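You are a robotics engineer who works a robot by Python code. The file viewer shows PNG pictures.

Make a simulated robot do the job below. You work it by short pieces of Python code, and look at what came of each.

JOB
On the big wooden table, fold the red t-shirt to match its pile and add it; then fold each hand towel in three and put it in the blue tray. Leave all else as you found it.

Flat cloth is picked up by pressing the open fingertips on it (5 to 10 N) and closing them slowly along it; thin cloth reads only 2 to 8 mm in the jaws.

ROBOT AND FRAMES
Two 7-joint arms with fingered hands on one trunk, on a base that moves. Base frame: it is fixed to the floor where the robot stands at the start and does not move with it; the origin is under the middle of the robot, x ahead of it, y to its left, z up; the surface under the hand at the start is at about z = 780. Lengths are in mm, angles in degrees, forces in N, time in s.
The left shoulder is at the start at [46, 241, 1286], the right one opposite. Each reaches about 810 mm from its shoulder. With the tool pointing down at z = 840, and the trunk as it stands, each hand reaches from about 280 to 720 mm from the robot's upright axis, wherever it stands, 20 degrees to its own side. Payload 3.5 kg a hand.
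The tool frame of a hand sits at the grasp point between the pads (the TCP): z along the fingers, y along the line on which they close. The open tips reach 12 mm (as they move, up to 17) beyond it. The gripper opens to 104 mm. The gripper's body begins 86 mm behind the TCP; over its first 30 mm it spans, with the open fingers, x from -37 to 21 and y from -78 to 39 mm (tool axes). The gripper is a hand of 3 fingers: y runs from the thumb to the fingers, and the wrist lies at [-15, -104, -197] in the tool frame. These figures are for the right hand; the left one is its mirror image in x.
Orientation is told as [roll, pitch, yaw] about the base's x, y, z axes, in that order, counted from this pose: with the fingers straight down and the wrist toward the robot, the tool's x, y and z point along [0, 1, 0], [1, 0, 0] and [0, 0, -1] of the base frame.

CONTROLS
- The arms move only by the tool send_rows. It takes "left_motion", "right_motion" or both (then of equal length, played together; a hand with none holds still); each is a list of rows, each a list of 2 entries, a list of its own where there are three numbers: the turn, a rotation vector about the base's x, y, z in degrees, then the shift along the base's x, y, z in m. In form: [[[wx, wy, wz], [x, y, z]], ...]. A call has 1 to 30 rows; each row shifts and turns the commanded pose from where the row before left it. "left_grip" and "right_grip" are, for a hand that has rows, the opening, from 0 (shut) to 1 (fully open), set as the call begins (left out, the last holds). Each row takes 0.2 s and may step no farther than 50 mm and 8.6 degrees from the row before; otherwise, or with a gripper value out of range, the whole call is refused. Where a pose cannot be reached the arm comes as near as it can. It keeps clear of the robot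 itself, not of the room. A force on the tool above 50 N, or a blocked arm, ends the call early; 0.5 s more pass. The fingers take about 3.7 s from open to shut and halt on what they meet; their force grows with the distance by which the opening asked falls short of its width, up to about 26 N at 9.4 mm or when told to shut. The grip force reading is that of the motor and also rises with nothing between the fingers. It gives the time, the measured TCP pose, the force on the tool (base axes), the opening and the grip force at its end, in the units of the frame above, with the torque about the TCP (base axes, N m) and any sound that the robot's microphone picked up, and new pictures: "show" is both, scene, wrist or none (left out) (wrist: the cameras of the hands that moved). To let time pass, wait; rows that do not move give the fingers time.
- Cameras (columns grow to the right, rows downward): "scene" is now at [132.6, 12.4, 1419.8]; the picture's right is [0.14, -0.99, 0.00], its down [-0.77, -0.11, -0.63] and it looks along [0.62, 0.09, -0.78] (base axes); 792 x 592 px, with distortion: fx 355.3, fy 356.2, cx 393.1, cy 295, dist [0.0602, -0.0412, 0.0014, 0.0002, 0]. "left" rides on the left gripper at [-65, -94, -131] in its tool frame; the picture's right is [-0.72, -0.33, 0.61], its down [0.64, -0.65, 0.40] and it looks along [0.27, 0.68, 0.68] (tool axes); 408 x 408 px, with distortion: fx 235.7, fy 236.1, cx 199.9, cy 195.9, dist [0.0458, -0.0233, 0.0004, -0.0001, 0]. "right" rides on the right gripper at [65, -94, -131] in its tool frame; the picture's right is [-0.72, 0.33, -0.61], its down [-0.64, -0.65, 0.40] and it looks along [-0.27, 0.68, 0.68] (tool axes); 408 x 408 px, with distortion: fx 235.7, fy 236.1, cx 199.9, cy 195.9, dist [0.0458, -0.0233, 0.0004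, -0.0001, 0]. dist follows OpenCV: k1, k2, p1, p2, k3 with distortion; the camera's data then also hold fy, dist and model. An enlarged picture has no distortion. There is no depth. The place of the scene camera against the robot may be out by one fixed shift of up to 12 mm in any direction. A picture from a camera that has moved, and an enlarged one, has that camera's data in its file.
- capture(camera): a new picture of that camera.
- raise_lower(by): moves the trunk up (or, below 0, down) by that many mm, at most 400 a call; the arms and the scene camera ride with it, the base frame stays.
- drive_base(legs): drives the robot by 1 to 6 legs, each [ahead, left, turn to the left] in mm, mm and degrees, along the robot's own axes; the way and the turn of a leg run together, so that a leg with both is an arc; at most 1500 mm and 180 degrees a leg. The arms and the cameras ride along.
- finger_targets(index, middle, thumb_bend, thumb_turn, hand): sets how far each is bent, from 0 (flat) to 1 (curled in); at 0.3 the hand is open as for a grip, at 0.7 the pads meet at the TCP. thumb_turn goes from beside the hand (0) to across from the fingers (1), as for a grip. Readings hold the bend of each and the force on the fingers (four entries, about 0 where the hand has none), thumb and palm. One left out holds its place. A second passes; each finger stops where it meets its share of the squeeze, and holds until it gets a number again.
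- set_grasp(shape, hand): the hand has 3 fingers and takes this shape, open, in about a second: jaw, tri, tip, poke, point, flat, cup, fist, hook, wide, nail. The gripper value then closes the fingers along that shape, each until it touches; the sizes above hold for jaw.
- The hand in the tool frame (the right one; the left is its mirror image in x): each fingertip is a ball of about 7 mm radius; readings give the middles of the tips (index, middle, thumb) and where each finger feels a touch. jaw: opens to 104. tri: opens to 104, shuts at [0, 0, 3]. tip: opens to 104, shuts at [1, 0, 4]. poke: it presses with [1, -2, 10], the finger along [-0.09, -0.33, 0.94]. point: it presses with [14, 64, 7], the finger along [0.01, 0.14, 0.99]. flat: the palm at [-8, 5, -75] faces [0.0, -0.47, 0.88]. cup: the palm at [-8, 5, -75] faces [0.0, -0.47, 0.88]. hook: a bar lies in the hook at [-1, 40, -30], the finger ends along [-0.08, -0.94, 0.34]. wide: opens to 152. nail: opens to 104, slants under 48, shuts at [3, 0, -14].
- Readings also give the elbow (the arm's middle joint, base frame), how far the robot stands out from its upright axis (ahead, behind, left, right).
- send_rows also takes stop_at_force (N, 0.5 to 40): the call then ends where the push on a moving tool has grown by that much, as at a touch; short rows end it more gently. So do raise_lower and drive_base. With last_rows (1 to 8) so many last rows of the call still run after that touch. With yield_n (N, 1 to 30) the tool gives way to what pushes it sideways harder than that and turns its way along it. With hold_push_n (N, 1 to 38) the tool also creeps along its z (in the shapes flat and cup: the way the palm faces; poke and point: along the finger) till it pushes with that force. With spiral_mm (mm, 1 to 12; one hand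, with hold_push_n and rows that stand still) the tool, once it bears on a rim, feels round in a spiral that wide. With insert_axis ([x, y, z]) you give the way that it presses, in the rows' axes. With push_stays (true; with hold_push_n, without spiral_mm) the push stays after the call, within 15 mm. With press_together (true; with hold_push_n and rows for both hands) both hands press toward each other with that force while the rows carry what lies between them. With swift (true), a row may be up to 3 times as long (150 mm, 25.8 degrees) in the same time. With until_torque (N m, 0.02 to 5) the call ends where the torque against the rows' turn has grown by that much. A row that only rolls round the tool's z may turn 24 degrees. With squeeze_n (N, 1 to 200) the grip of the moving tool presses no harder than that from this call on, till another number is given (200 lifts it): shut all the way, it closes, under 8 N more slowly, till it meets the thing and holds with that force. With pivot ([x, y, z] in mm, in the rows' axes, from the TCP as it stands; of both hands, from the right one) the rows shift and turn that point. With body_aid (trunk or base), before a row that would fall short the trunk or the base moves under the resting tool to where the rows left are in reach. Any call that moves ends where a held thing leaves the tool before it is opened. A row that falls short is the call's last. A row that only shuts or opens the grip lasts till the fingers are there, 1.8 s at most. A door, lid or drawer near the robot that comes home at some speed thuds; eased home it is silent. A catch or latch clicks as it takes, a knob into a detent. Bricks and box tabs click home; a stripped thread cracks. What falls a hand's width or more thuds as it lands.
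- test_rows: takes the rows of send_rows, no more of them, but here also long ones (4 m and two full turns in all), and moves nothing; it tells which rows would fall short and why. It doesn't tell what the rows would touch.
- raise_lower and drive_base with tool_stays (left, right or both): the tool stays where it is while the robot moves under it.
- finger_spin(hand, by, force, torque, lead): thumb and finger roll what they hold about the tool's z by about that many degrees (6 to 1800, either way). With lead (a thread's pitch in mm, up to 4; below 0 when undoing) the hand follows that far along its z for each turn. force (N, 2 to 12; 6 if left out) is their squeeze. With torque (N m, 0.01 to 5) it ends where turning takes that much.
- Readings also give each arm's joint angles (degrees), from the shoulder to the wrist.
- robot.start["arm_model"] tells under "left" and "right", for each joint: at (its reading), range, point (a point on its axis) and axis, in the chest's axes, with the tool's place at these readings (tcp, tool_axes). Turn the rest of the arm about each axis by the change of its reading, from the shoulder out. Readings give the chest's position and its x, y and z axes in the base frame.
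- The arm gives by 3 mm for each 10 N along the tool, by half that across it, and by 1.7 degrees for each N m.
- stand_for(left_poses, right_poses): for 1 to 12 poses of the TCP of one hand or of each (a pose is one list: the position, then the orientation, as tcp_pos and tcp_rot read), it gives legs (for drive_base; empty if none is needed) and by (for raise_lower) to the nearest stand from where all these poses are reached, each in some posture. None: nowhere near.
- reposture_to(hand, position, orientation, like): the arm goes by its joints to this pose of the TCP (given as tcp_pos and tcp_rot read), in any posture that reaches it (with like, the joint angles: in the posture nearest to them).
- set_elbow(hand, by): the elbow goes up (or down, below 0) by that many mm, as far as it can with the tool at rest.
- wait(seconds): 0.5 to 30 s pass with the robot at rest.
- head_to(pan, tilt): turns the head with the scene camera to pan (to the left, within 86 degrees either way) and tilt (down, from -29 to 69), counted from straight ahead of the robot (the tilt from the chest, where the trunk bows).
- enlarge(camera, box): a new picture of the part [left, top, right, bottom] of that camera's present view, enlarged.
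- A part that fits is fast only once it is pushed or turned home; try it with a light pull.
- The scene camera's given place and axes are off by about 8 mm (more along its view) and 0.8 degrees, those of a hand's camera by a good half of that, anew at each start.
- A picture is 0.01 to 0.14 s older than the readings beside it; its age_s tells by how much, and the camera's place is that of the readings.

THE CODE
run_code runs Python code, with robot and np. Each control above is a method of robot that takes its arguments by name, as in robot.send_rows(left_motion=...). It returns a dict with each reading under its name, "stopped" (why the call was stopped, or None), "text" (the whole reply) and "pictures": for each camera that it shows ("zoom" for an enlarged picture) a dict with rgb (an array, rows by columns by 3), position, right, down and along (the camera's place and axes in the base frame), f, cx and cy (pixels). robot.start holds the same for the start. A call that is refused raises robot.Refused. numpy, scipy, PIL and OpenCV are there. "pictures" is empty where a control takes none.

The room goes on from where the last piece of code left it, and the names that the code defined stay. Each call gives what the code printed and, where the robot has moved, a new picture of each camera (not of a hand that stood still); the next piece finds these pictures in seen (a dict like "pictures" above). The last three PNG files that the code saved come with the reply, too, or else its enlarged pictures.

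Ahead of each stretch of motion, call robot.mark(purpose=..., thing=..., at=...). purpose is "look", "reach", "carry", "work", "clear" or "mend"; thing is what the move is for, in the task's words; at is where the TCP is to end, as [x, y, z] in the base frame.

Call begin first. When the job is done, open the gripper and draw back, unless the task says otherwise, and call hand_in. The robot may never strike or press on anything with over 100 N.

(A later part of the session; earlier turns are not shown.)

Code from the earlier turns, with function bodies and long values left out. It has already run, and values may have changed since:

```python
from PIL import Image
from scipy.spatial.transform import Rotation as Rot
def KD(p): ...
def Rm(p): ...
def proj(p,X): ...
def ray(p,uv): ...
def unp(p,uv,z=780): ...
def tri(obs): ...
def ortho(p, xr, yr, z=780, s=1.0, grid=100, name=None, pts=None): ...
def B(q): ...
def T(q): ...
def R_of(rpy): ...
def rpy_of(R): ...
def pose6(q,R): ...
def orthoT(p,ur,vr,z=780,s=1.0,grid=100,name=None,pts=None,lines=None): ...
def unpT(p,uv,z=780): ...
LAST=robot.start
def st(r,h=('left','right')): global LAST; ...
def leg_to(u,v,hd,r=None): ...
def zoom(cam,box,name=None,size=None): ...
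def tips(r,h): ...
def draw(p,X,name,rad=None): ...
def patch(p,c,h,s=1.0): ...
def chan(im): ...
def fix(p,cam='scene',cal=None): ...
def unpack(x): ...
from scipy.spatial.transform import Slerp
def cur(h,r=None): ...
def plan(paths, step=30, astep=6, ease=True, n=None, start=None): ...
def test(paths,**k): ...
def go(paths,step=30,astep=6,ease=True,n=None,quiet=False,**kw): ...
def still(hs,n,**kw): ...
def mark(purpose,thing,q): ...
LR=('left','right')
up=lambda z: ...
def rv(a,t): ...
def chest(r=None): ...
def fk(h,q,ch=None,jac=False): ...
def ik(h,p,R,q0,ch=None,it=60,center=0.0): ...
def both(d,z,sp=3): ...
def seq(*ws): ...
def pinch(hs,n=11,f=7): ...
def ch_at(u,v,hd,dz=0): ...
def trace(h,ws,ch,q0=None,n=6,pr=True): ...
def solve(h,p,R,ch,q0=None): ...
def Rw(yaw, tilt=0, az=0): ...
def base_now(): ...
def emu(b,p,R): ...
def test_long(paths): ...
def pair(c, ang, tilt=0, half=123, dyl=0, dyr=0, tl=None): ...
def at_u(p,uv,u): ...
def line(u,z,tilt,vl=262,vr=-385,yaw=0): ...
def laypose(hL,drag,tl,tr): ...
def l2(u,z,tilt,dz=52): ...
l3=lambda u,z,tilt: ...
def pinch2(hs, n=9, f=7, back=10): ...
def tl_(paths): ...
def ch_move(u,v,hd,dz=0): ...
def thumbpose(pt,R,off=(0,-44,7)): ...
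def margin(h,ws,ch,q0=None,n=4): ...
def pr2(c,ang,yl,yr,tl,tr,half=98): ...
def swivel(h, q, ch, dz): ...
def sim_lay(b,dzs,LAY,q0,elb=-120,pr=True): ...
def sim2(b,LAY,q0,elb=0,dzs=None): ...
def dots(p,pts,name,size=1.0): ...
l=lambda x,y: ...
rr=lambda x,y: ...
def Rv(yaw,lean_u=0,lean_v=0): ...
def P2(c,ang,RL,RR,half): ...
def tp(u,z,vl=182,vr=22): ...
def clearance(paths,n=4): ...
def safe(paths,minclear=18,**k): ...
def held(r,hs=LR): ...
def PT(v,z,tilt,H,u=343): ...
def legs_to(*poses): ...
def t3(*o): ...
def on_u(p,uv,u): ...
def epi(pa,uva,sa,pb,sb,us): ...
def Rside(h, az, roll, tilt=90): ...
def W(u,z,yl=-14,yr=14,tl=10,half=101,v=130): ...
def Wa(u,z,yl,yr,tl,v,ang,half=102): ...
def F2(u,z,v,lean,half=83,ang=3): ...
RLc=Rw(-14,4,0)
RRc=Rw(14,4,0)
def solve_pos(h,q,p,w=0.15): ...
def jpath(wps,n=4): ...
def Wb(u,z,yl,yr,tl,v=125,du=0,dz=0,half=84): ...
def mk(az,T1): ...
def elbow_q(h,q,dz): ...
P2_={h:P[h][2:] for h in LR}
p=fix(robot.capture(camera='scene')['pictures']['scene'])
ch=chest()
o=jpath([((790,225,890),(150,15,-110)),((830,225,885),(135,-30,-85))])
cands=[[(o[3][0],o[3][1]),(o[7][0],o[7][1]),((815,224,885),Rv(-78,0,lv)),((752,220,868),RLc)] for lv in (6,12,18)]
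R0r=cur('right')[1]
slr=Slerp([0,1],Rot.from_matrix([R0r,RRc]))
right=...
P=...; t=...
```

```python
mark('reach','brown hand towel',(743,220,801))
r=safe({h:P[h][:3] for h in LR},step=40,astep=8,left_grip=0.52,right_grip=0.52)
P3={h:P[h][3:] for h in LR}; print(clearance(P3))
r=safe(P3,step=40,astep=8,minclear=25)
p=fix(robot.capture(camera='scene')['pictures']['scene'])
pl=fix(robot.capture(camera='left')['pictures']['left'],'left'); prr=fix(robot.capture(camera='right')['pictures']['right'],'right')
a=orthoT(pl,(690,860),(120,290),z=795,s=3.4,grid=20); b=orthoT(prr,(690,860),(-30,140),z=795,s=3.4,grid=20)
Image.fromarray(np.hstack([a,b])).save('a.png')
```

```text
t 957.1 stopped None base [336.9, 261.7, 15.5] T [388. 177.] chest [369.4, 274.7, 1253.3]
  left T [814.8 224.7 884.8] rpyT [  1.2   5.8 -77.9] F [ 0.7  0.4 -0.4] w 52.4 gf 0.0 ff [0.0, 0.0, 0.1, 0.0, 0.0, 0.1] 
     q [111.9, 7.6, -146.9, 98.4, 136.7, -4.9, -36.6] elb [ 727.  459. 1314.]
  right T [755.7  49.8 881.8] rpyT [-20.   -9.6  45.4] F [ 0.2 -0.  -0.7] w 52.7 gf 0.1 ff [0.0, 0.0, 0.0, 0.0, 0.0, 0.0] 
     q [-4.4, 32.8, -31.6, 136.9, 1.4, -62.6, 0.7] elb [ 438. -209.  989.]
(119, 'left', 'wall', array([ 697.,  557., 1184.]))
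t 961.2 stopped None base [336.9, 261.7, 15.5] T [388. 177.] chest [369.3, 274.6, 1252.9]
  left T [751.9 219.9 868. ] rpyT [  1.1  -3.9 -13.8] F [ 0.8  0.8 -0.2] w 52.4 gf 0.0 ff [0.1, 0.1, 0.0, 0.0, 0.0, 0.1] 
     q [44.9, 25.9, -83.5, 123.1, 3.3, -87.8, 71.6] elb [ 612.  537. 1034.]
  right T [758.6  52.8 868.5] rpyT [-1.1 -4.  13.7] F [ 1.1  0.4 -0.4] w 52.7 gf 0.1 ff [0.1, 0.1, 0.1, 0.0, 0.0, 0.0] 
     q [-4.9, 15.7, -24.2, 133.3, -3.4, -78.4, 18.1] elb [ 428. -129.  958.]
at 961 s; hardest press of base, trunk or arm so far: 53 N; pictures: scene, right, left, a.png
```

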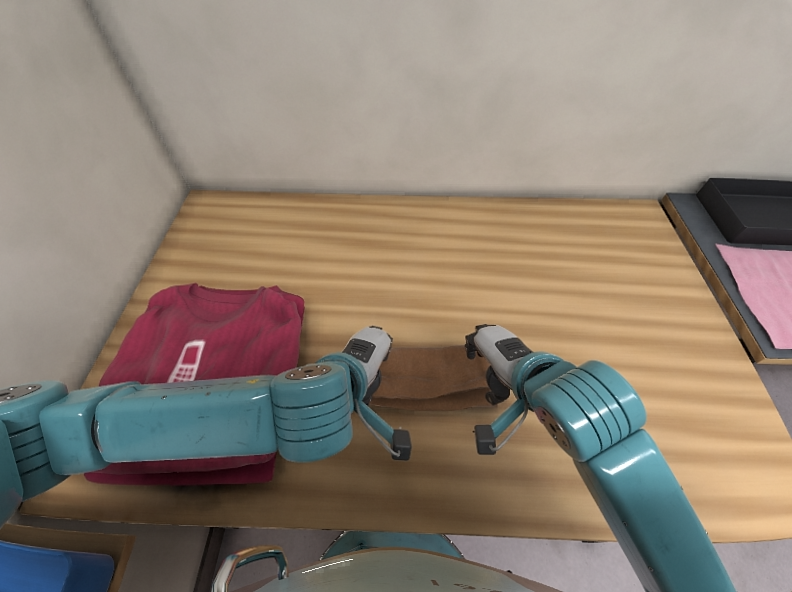

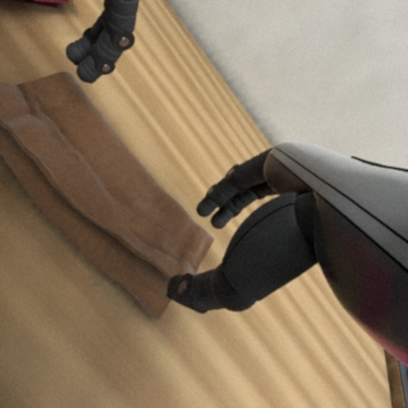

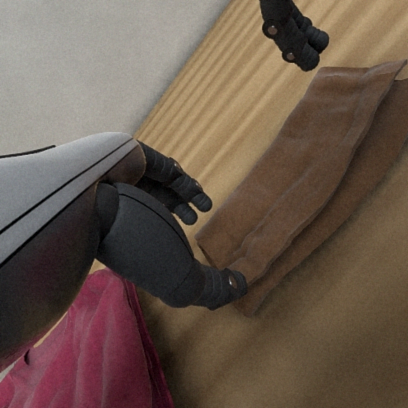

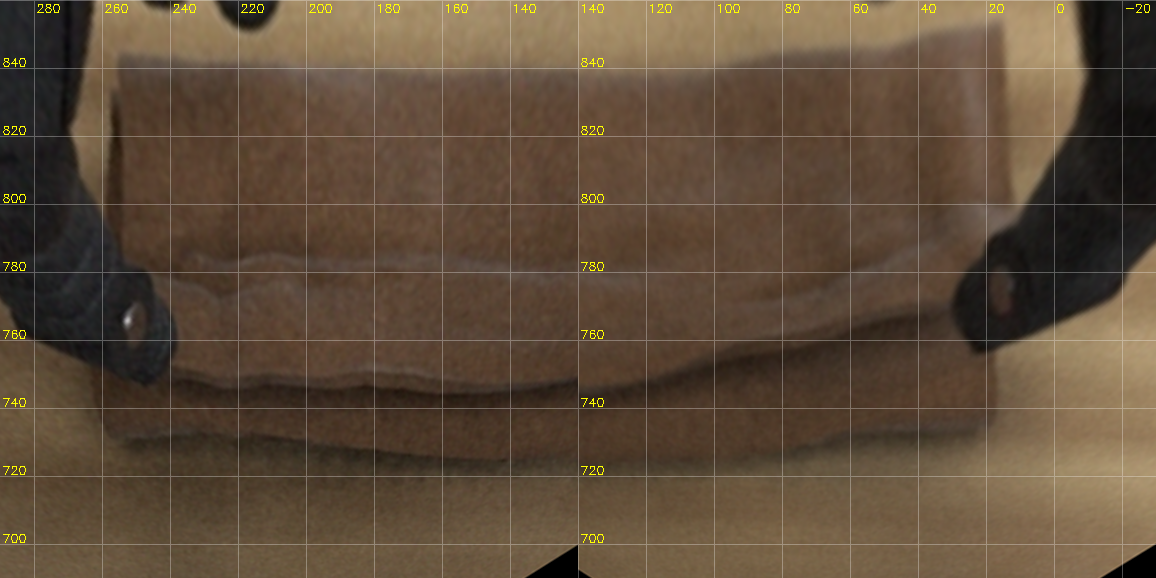

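```python
r=st(robot.set_elbow(hand='left',by=70),['left'])
P={'left':[((745,219,830),RLc),((745,219,802),RLc)],'right':[((751,56,830),RRc),((751,56,802),RRc)]}
print(tl_(P),clearance(P))
r=safe(P,step=18,minclear=25)
r=pinch2(LR,11,7,back=-12)
mark('carry','brown hand towel',(815,250,1080))
pL,pR=cur('left')[0],cur('right')[0]
r=safe({'left':[(pL+[12,0,75],None)],'right':[(pR+[12,0,75],None)]},step=18)
print(held(r))
zl=fix(zoom('left',[170,130,400,360],'zl.png',2),'left')
zr=fix(zoom('right',[10,130,240,360],'zr.png',2),'right')
```

```text
t 962.4 stopped None base [336.9, 261.7, 15.5] T [388. 177.] chest [369.1, 274.7, 1253.4]
  left T [752.  219.8 867.6] rpyT [  1.1  -3.8 -14.2] F [0.8 0.3 0.3] w 52.4 gf 0.1 ff [0.0, 0.0, 0.0, 0.1, 0.1, 0.0] 
     q [65.4, 24.8, -104.1, 122.9, 11.5, -84.6, 91.0] elb [ 673.  534. 1103.]
every row is in reach (72, 'left', 'tray', array([ 634.,  487., 1042.]))
t 963.8 stopped None base [336.9, 261.7, 15.5] T [388. 177.] chest [369.5, 274.6, 1252.9]
  left T [745.3 219.1 802.2] rpyT [  1.1  -3.8 -13.8] F [0.4 0.6 0.6] w 52.4 gf 0.0 ff [0.1, 0.0, 0.0, 0.0, 0.0, 0.1] 
     q [59.2, 23.0, -108.7, 113.5, 3.4, -78.3, 94.5] elb [ 657.  525. 1074.]
  right T [751.5  55.9 802. ] rpyT [-1.1 -4.  13.8] F [0.8 0.  0.5] w 52.7 gf 0.0 ff [0.1, 0.0, 0.0, 0.1, 0.0, 0.0] 
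     q [-9.7, 15.9, -25.4, 122.8, -7.1, -63.8, 20.4] elb [ 404. -130.  961.]
t 965.1 stopped None base [336.9, 261.7, 15.5] T [388. 177.] chest [368.7, 274.5, 1253.0]
t 967.8 stopped None base [336.9, 261.7, 15.5] T [388. 177.] chest [369.0, 274.8, 1252.9]
  left T [759.1 215.9 799.2] rpyT [  1.1  -4.3 -13.8] F [2.  1.3 7.6] w 4.7 gf 25.9 ff [0.0, 0.0, 0.0, 0.1, 0.1, 0.0] 
     q [59.3, 22.3, -107.6, 110.6, 3.8, -76.2, 93.5] elb [ 659.  521. 1074.]
  right T [765.   60.4 798.5] rpyT [-1.  -4.6 13.8] F [1.8 1.2 7.7] w 6.8 gf 26.5 ff [0.0, 0.0, 0.0, 0.0, 0.1, 0.0] 
     q [-7.6, 15.0, -25.5, 120.0, -6.8, -62.6, 20.3] elb [ 414. -125.  958.]
[[[-12.5, 10.6, 2.4], [11.3, 11.0, 4.2], [-2.2, -9.4, 3.2]], [[6.5, 9.3, 3.8], [-11.3, 12.1, 3.8], [0.9, -11.8, 3.2]]]
t 970.2 stopped None base [336.9, 261.7, 15.5] T [388. 177.] chest [369.2, 274.6, 1253.9]
  left T [769.2 215.7 871.1] rpyT [  1.   -3.8 -13.9] F [ 0.6 -2.2 -0.5] w 3.4 gf 26.0 ff [0.0, 0.0, 0.0, 0.0, 0.0, 0.0] 
     q [66.3, 24.1, -102.4, 120.2, 13.7, -82.9, 89.6] elb [ 677.  530. 1108.]
  right T [775.4  59.9 869.2] rpyT [-1.  -4.  13.9] F [ 0.4  2.7 -1.9] w 4.3 gf 25.2 ff [0.0, 0.0, 0.0, 0.0, 0.1, 0.0] 
     q [-1.6, 14.1, -24.5, 130.1, -3.0, -78.8, 17.5] elb [ 444. -119.  956.]
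  !! right off by 4.6 []
True
at 971 s; hardest press of base, trunk or arm so far: 53 N; pictures: scene, right, left, zl.png, zr.png
```

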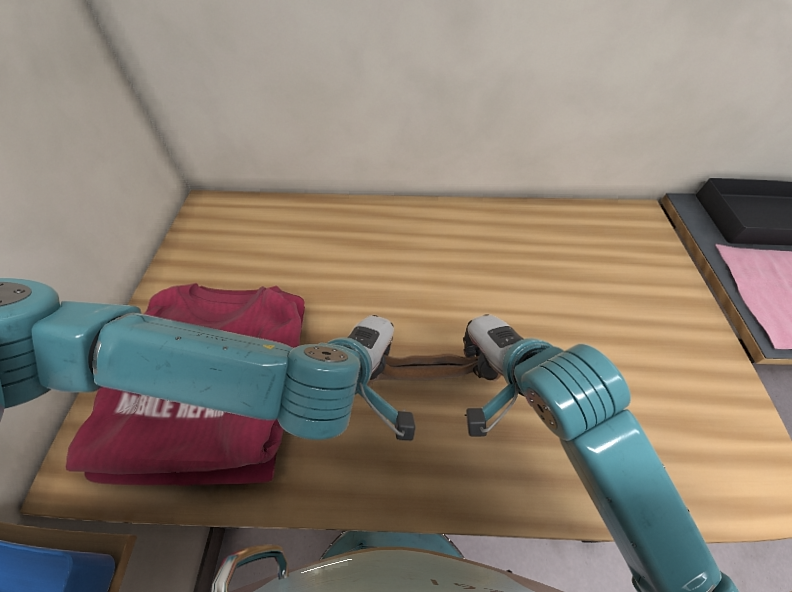

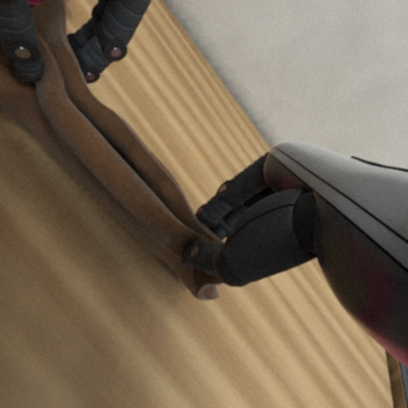

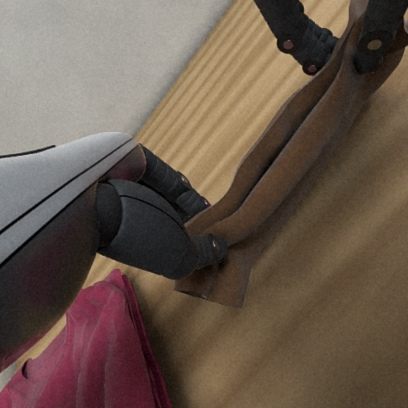

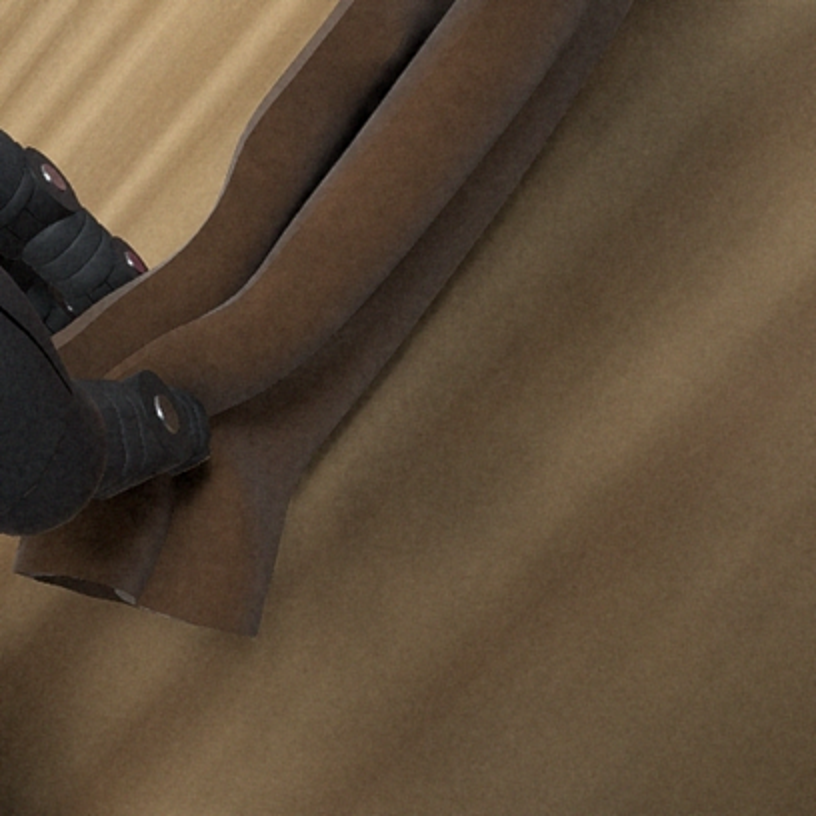

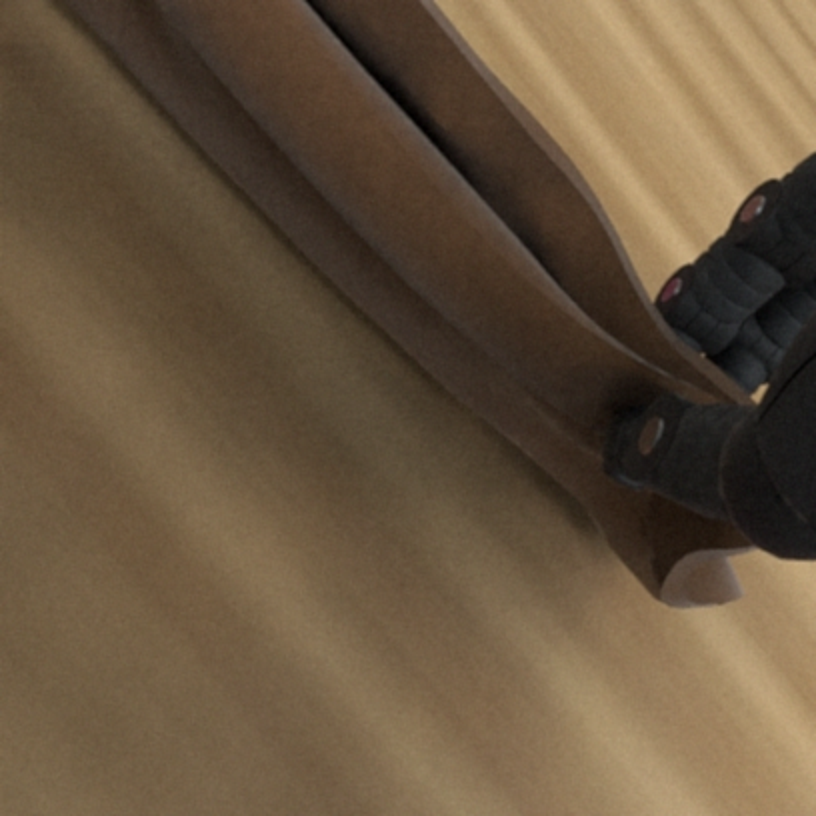

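```python
H=77
P={'left':[((792,226,960),RLc),((820,168+H,1075),RLc)],'right':[((796,72,960),RRc),((820,168-H,1075),RRc)]}
print(tl_(P),clearance(P))
r=safe(P,step=30)
u0,v0,h0=base_now()
e=T(r['left_elbow']); rad=np.hypot(e[0]-u0,e[1]-v0); print(rad,e)
assert held(r) and rad<515 and e[2]>1100
mark('carry','brown hand towel',(261,594,955))
r=st(robot.drive_base(legs=[leg_to(348,100,90)]))
print(held(r),base_now())
p=fix(robot.capture(camera='scene')['pictures']['scene'])
pl=fix(robot.capture(camera='left')['pictures']['left'],'left'); prr=fix(robot.capture(camera='right')['pictures']['right'],'right')
zs=fix(zoom('scene',[275,205,535,345],'zs.png',1.6))
```

```text
every row is in reach (116, 'left', 'wall', array([ 701.,  560., 1213.]))
t 973.2 stopped None base [336.9, 261.7, 15.5] T [388. 177.] chest [369.3, 274.5, 1253.5]
  left T [ 819.6  245.3 1075. ] rpyT [  0.9  -3.8 -14. ] F [ 0.  -0.8 -0.3] w 3.4 gf 25.8 ff [0.0, 0.1, 0.0, 0.1, 0.1, 0.0] 
     q [89.2, 30.5, -80.9, 127.5, 49.2, -90.6, 77.1] elb [ 701.  563. 1227.]
  right T [ 819.5   90.3 1074.9] rpyT [-0.9 -3.6 14.1] F [ 0.3  1.4 -1. ] w 4.3 gf 25.8 ff [0.0, 0.1, 0.0, 0.0, 0.1, 0.0] 
     q [52.3, 23.3, -40.6, 134.2, 30.4, -115.3, 47.9] elb [ 678. -151. 1074.]
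496.7660415125011 [ 701.27318031  562.76631613 1227.        ]
t 978.0 stopped None base [315.3, 184.7, 104.1] T [349. 107.] chest [308.4, 214.6, 1253.5]
  left T [ 297.   536.5 1075. ] rpyT [ 0.9 -3.8 74.5] F [ 1.5  0.4 -0.2] w 3.4 gf 25.8 ff [0.0, 0.0, 0.0, 0.1, 0.0, 0.0] 
     q [89.2, 30.5, -80.9, 127.6, 49.2, -90.5, 77.0] elb [ -23.  427. 1227.]
  right T [ 451.8  532.5 1074.4] rpyT [ -0.8  -3.6 102.6] F [-1.9  0.8 -0.7] w 1.6 gf 25.8 ff [0.1, 0.0, 0.0, 0.1, 0.1, 0.1] 
     q [52.0, 23.3, -40.5, 134.2, 30.4, -115.1, 47.7] elb [ 690.  384. 1073.]
True (np.float64(349.3334850452588), np.float64(107.21145566651884), np.float64(90.8))
at 979 s; hardest press of base, trunk or arm so far: 53 N; pictures: scene, right, left, zs.png
```

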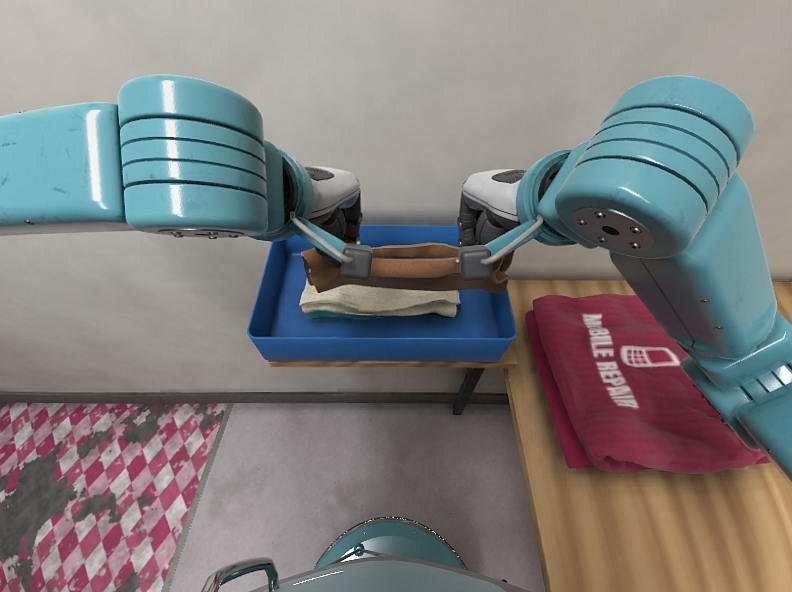

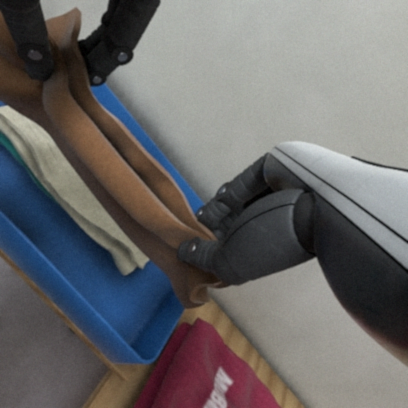

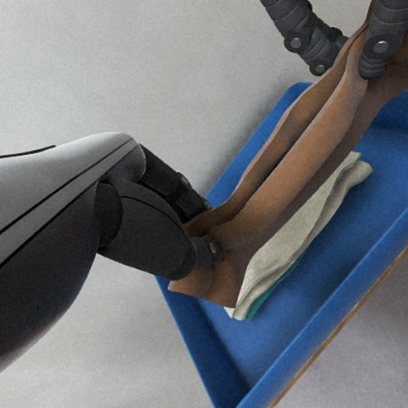

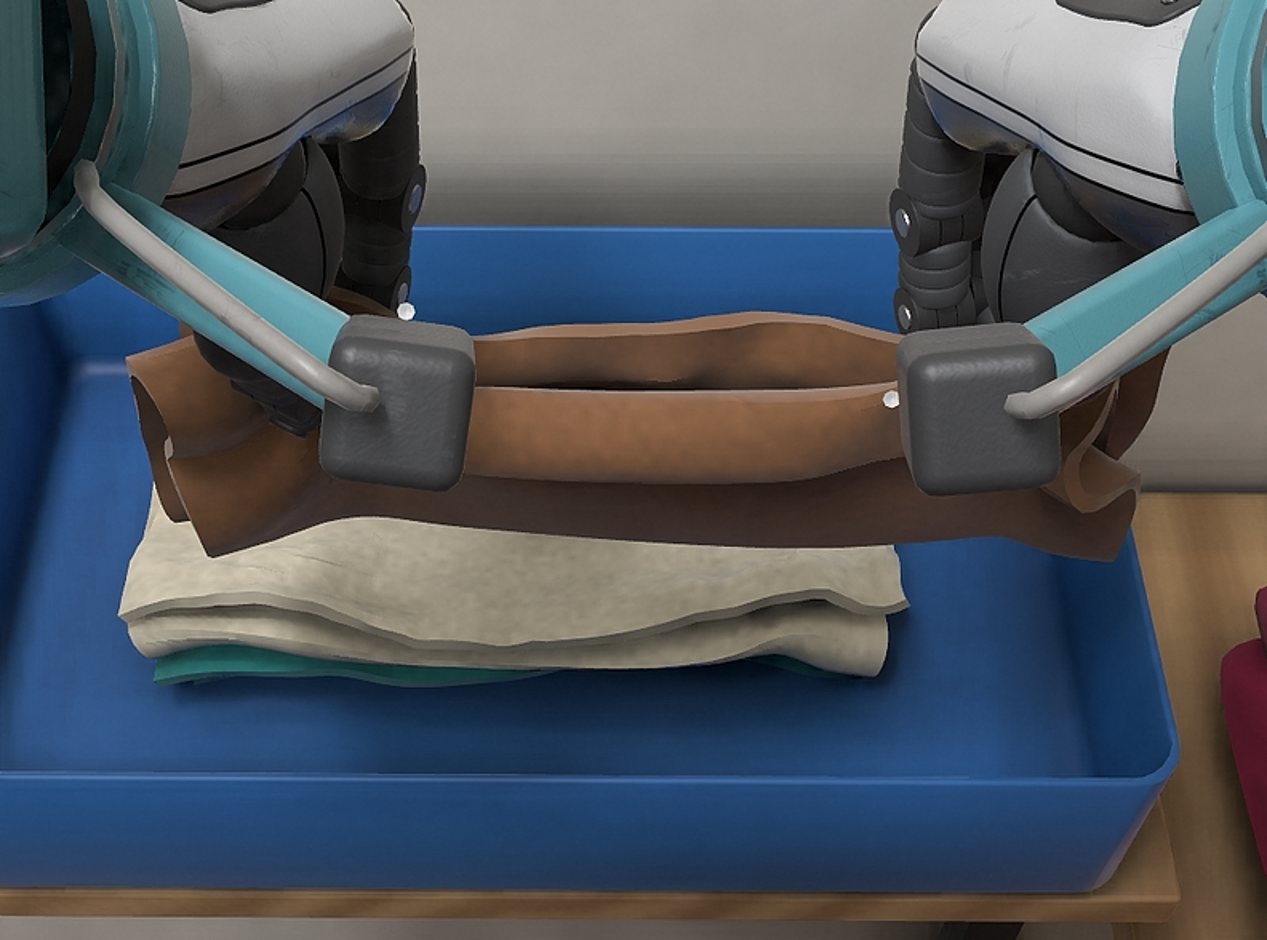

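```python
zl=fix(zoom('left',[150,130,400,380],'zl.png',2.4),'left')
zr=fix(zoom('right',[0,90,260,350],'zr.png',2.4),'right')
print('L',t3((zs,(210,557),1.6),(pl,(233,308),1)))
print('R',t3((zs,(1115,560),1.6),(prr,(187,308),1)))
print('cream R hem',t3((zs,(908,603),1.6),(pl,(360,153),1),(prr,(143,267),1)))
print('cream R fold',t3((zs,(882,672),1.6),(pl,(372,170),1),(prr,(124,275),1)))
print('cream L hem',t3((zs,(120,615),1.6),(pl,(231,317),1)))
```

```text
L (array([ 261.,  523., 1017.]), [[np.float64(-5.0), np.float64(-5.6)], [np.float64(3.8), np.float64(0.0)]])
R (array([507., 538., 993.]), [[np.float64(3.2), np.float64(-4.4)], [np.float64(-2.4), np.float64(0.4)]])
cream R hem (array([467., 581., 909.]), [[np.float64(-0.7), np.float64(-4.8)], [np.float64(0.6), np.float64(1.3)], [np.float64(-0.0), np.float64(1.3)]])
cream R fold (array([459., 565., 891.]), [[np.float64(-1.3), np.float64(-3.8)], [np.float64(0.8), np.float64(1.4)], [np.float64(0.7), np.float64(1.0)]])
cream L hem (array([206., 580., 903.]), [[np.float64(-2.9), np.float64(-3.4)], [np.float64(1.8), np.float64(0.0)]])
at 979 s; hardest press of base, trunk or arm so far: 53 N; pictures: zl.png, zr.png
```

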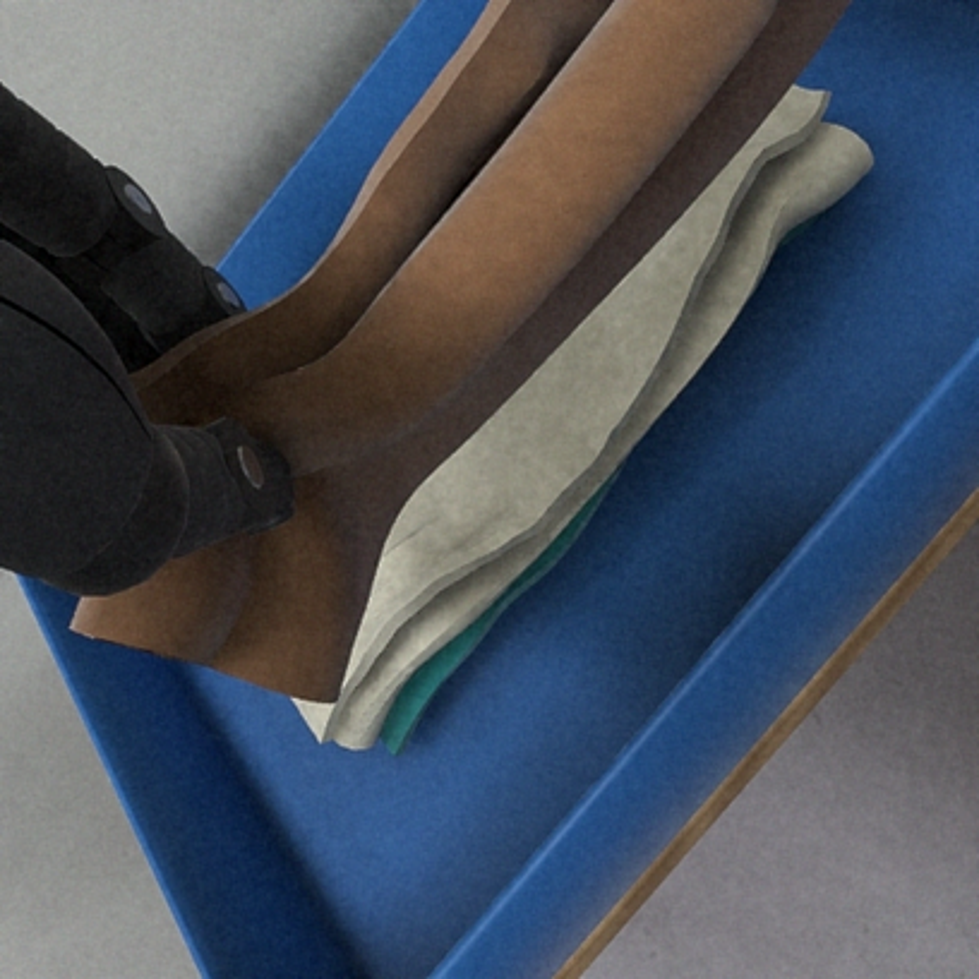

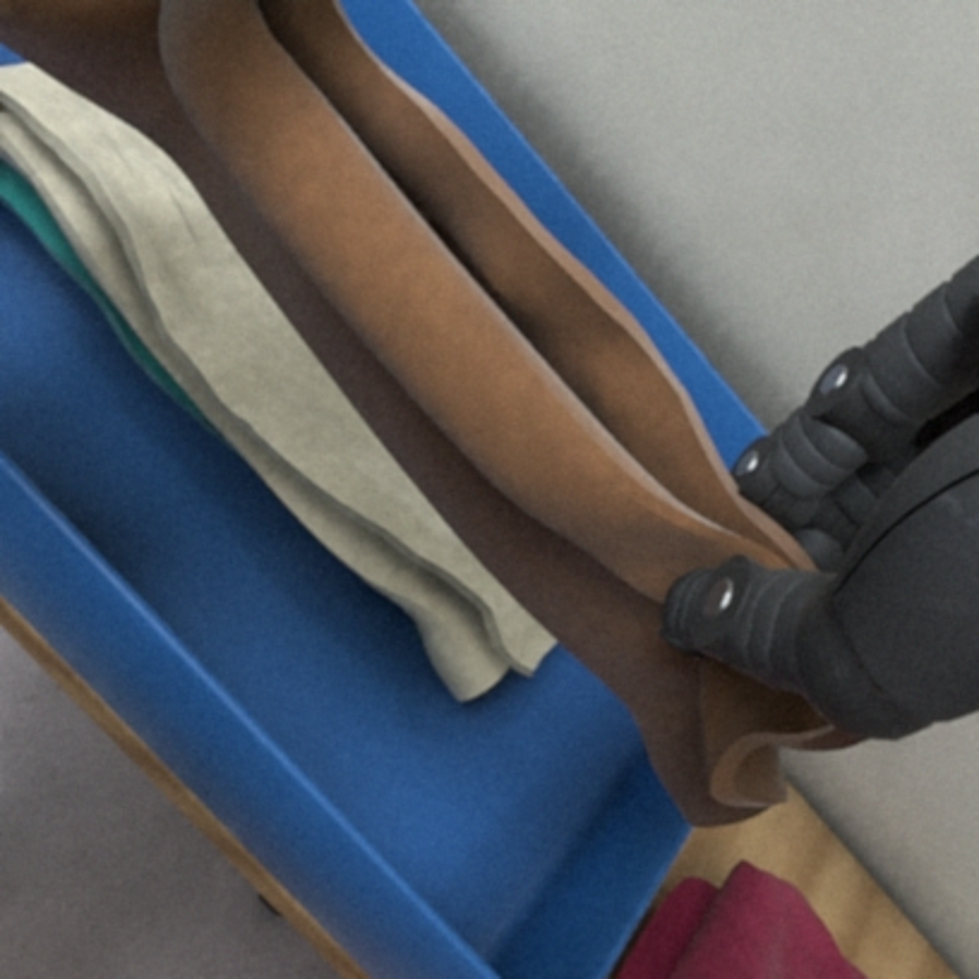

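```python
U=331
P=seq(PT(622,1068,8,77,U),PT(660,1022,8,77,U),PT(658,1000,5,77,U),PT(628,970,-4,77,U),PT(595,949,-10,77,U))
print(robot.test_rows(**plan(P,step=20))['text'].split('\n')[0],clearance(P))
r=safe(P,step=20)
p=fix(robot.capture(camera='scene')['pictures']['scene'])
c=proj(p,np.array([B([338,615,930])]))[0]
zs=fix(zoom('scene',[c[0]-110,c[1]-80,c[0]+110,c[1]+70],'zs.png',1.5))
```

```text
every row is in reach (122, 'right', 'tray', array([ 564.,  465., 1122.]))
t 982.0 stopped None base [315.3, 184.7, 104.1] T [349. 107.] chest [308.5, 214.6, 1254.0]
  left T [254.6 594.8 949.2] rpyT [-2.5  9.8 75.8] F [1.5 1.2 0.5] w 3.4 gf 25.9 ff [0.0, 0.0, 0.0, 0.0, 0.1, 0.0] 
     q [77.8, 33.3, -85.1, 103.8, 52.7, -72.1, 60.0] elb [ -36.  409. 1174.]
  right T [408.1 595.2 949.1] rpyT [  2.4   9.4 104.1] F [-2.7  0.3  0. ] w 0.6 gf 26.1 ff [0.0, 0.0, 0.1, 0.0, 0.0, 0.0] 
     q [52.9, 20.3, -53.3, 102.5, 33.8, -91.8, 44.8] elb [ 670.  388. 1069.]
at 982 s; hardest press of base, trunk or arm so far: 53 N; pictures: scene, right, left, zs.png
```

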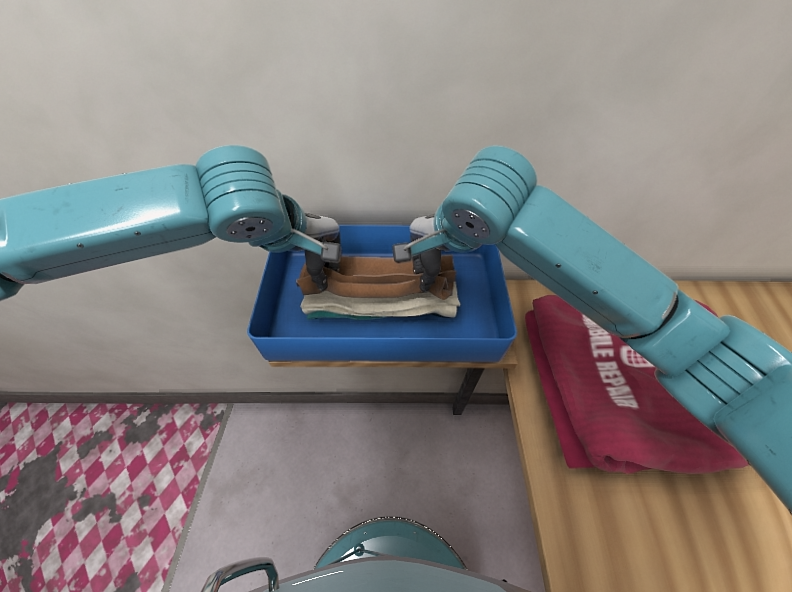

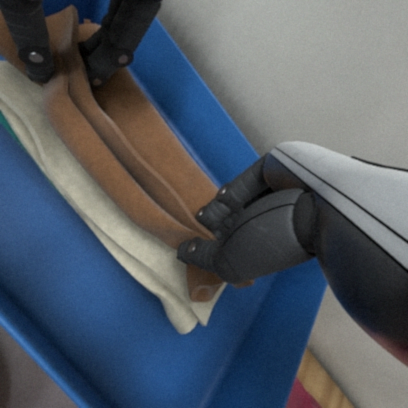

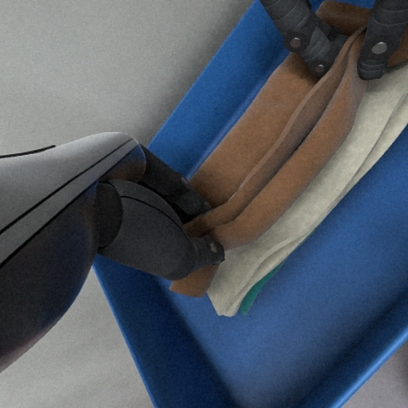

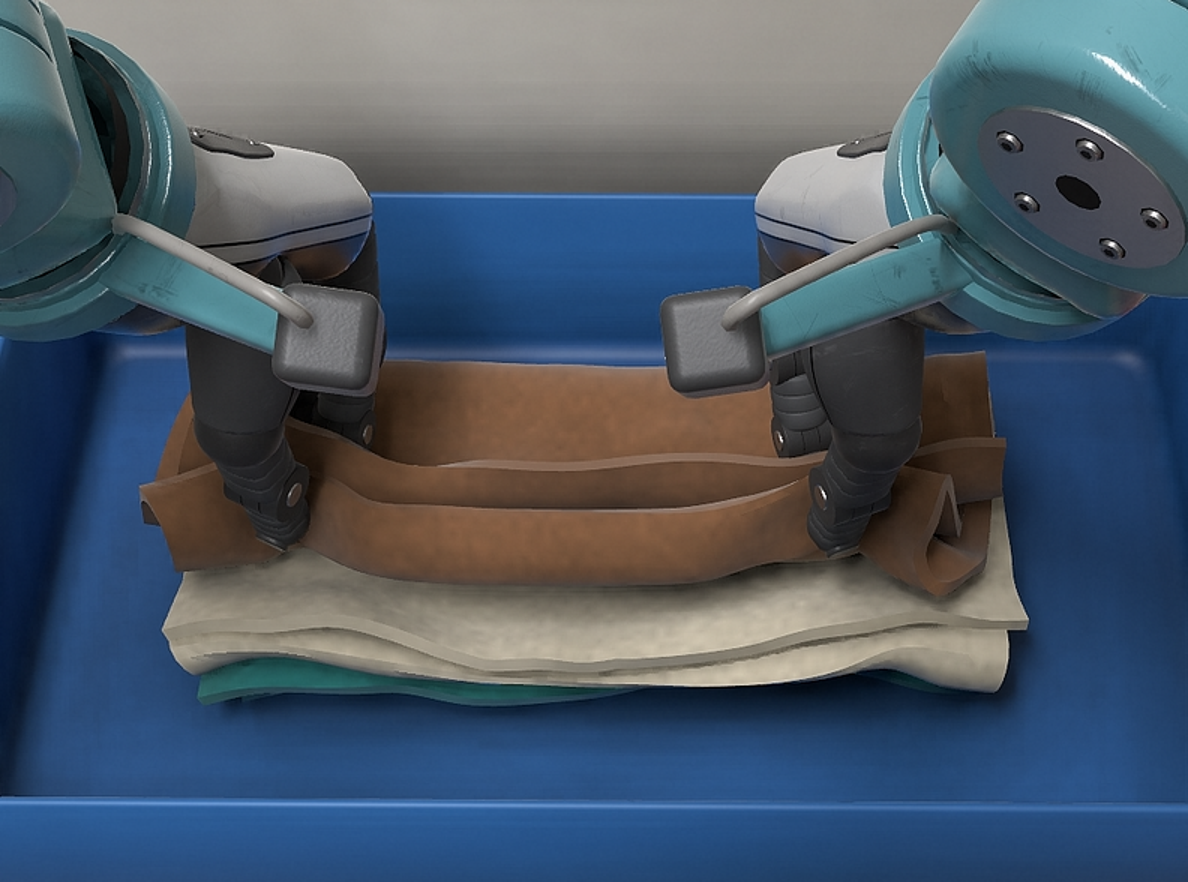

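```python
mark('clear','brown hand towel',(250,548,1070))
d=B([0,-3.4,1.7])/1000
r=st(robot.send_rows(left_motion=[[[0,0,0],[float(x) for x in d]]]*6,right_motion=[[[0,0,0],[float(x) for x in d]]]*6,left_grip=0.45,right_grip=0.45))
P=seq(PT(564,990,-8,79,U),PT(548,1070,0,115,350))
print(clearance(P))
r=safe(P,step=25)
p=fix(robot.capture(camera='scene')['pictures']['scene'])
c=proj(p,np.array([B([338,615,930])]))[0]
zs=fix(zoom('scene',[c[0]-110,c[1]-80,c[0]+110,c[1]+70],'zs.png',1.5))
zl=fix(zoom('left',[190,90,408,308],'zl.png',2),'left')
zr=fix(zoom('right',[0,90,230,320],'zr.png',2),'right')
```

```text
t 983.6 stopped None base [315.3, 184.7, 104.1] T [349. 107.] chest [308.6, 214.5, 1254.1]
  left T [254.3 574.3 958.9] rpyT [-2.5  9.8 75.9] F [-0.5  0.6  0.2] w 47.7 gf 0.0 ff [0.0, 0.0, 0.0, 0.0, 0.0, 0.0] 
     q [78.8, 35.1, -85.7, 109.5, 52.7, -74.3, 63.5] elb [ -44.  406. 1180.]
  right T [408.1 574.4 958.6] rpyT [  2.4   9.5 104.1] F [-0.6  0.4 -1.1] w 47.7 gf 0.0 ff [0.1, 0.0, 0.0, 0.0, 0.0, 0.0] 
     q [52.0, 21.2, -53.1, 108.1, 33.8, -95.4, 47.2] elb [ 674.  384. 1066.]
(125, 'right', 'tray', array([ 601.,  427., 1106.]))
t 985.4 stopped None base [315.3, 184.7, 104.1] T [349. 107.] chest [308.6, 214.6, 1253.3]
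  left T [ 235.   548.1 1070.5] rpyT [-0.2  0.1 76. ] F [-0.4  0.6  0.1] w 47.7 gf 0.0 ff [0.0, 0.0, 0.0, 0.1, 0.0, 0.0] 
     q [88.8, 42.5, -79.3, 127.6, 55.5, -84.5, 69.3] elb [ -77.  393. 1229.]
  right T [ 465.4  548.  1070.4] rpyT [1.000e-01 2.000e-01 1.039e+02] F [-0.7  0.6 -0.4] w 47.7 gf 0.0 ff [0.1, 0.0, 0.1, 0.0, 0.0, 0.0] 
     q [62.6, 34.3, -49.5, 128.9, 44.8, -103.6, 54.8] elb [ 739.  392. 1126.]
at 985 s; hardest press of base, trunk or arm so far: 53 N; pictures: scene, right, left, zs.png, zl.png, zr.png
```

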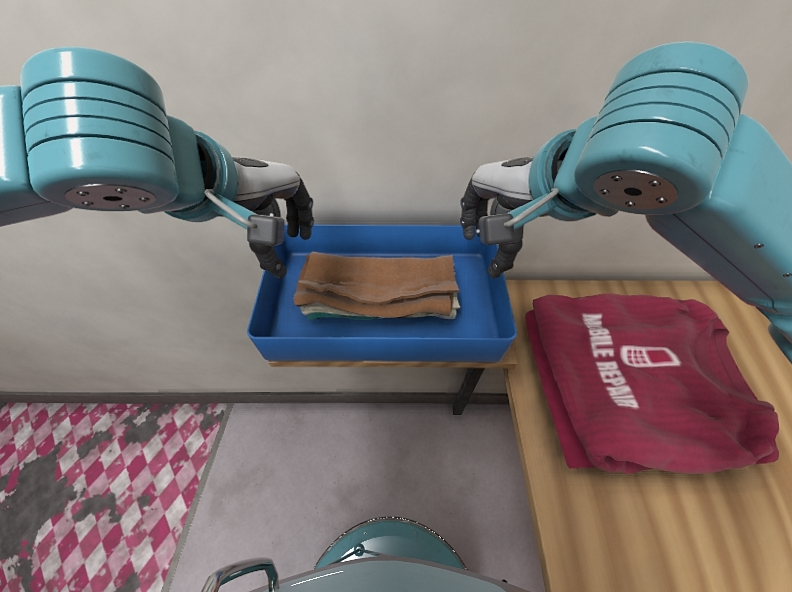

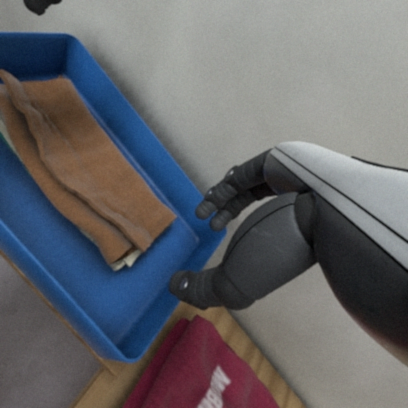

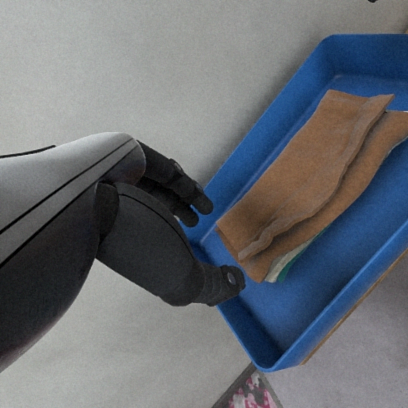

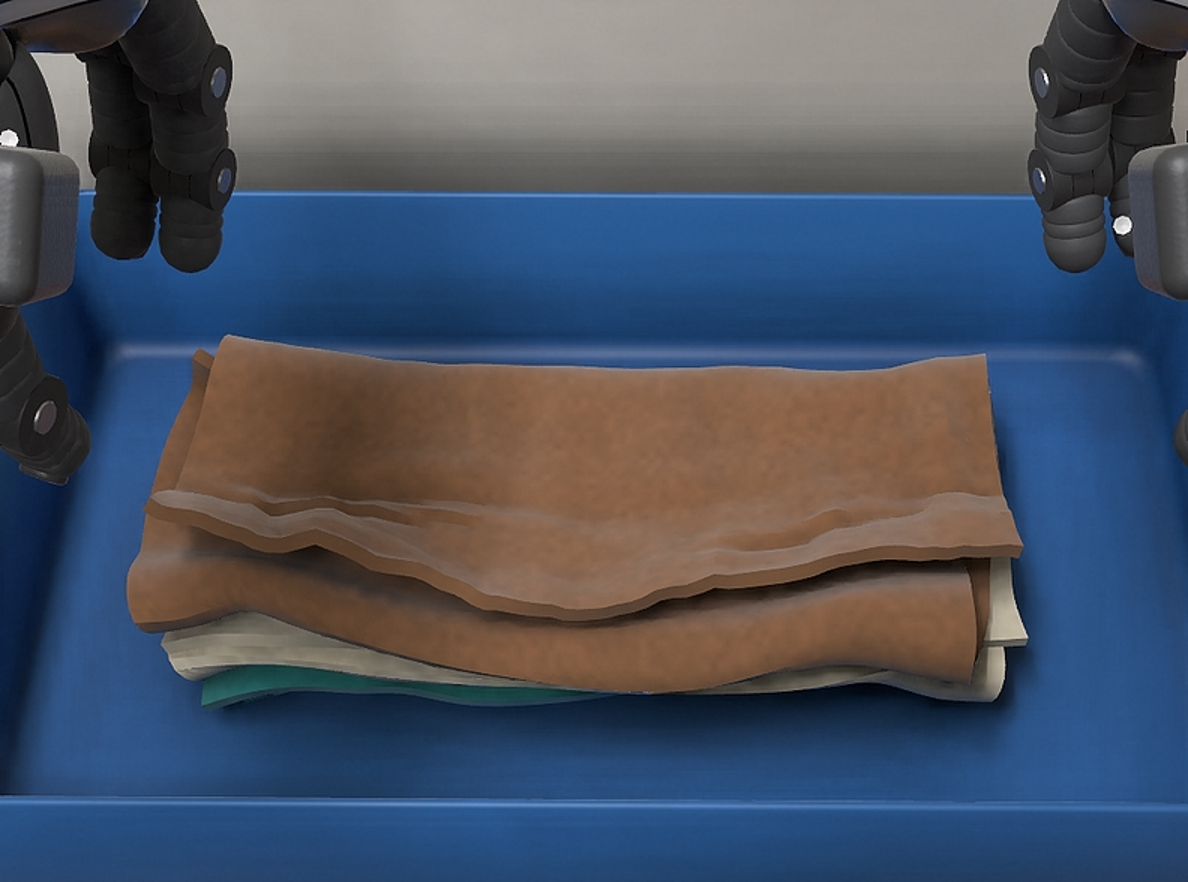

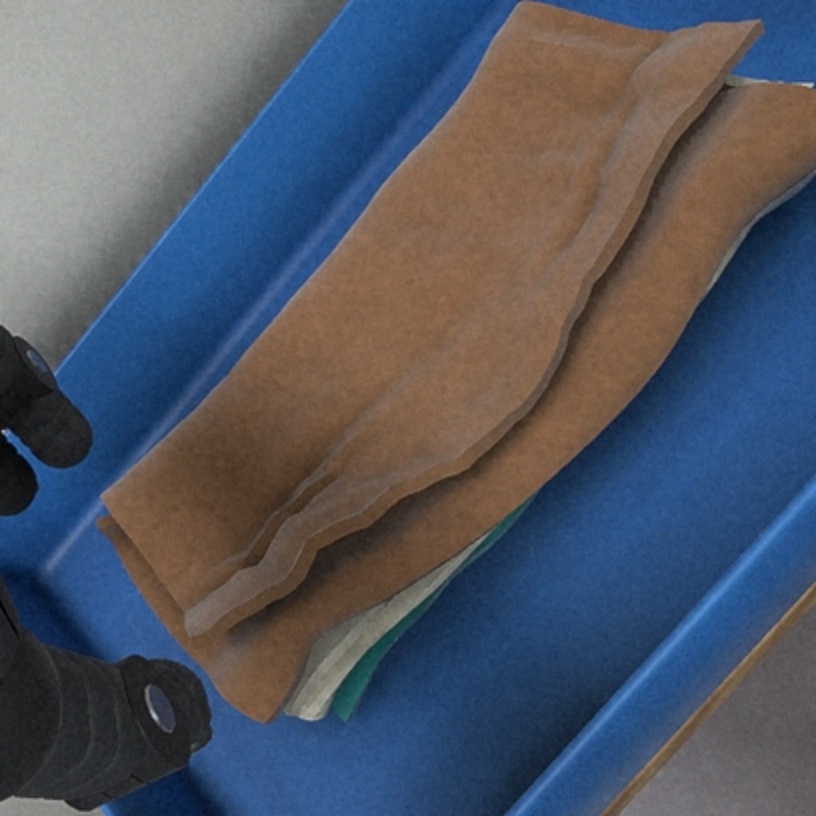

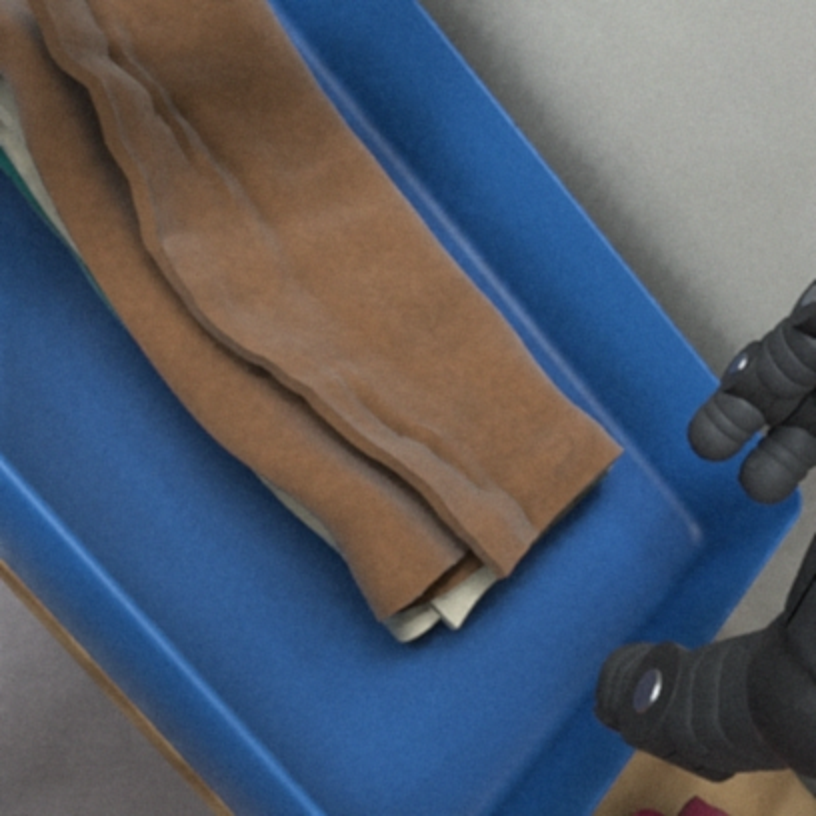

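```python
print('farR',t3((zs,(985,355),1.5),(zr,(622,450),2),(zl,(525,2),2)))
print('farL',t3((zs,(226,337),1.5),(zl,(103,495),2)))
print('nearR',t3((zs,(970,682),1.5),(zr,(385,620),2)))
print('nearL',t3((zs,(135,628),1.5),(zl,(268,720),2)))
print('hemL',t3((zs,(148,500),1.5),(zl,(188,632),2)))
print('hemR',t3((zs,(1020,552),1.5),(zr,(503,575),2),(zl,(760,22),2)))
orthoT(p,(120,580),(470,760),z=925,s=2.2,grid=50,name='o.png')
zp=fix(zoom('scene',[500,260,792,490],'zp.png',1.5))
```

```text
farR (array([457., 658., 934.]), [[np.float64(-1.5), np.float64(-3.8)], [np.float64(-0.3), np.float64(1.5)], [np.float64(0.9), np.float64(0.7)]])
farL (array([221., 672., 927.]), [[np.float64(1.7), np.float64(-3.3)], [np.float64(0.9), np.float64(2.0)]])
nearR (array([446., 555., 906.]), [[np.float64(-1.7), np.float64(-0.8)], [np.float64(0.2), np.float64(1.2)]])
nearL (array([203., 574., 907.]), [[np.float64(2.5), np.float64(-0.8)], [np.float64(-0.5), np.float64(1.7)]])
hemL (array([209., 602., 933.]), [[np.float64(3.6), np.float64(-1.9)], [np.float64(-0.4), np.float64(2.7)]])
hemR (array([459., 581., 939.]), [[np.float64(-0.3), np.float64(-6.4)], [np.float64(0.3), np.float64(1.4)], [np.float64(2.6), np.float64(3.3)]])
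at 985 s; hardest press of base, trunk or arm so far: 53 N; pictures: o.png, zp.png
```

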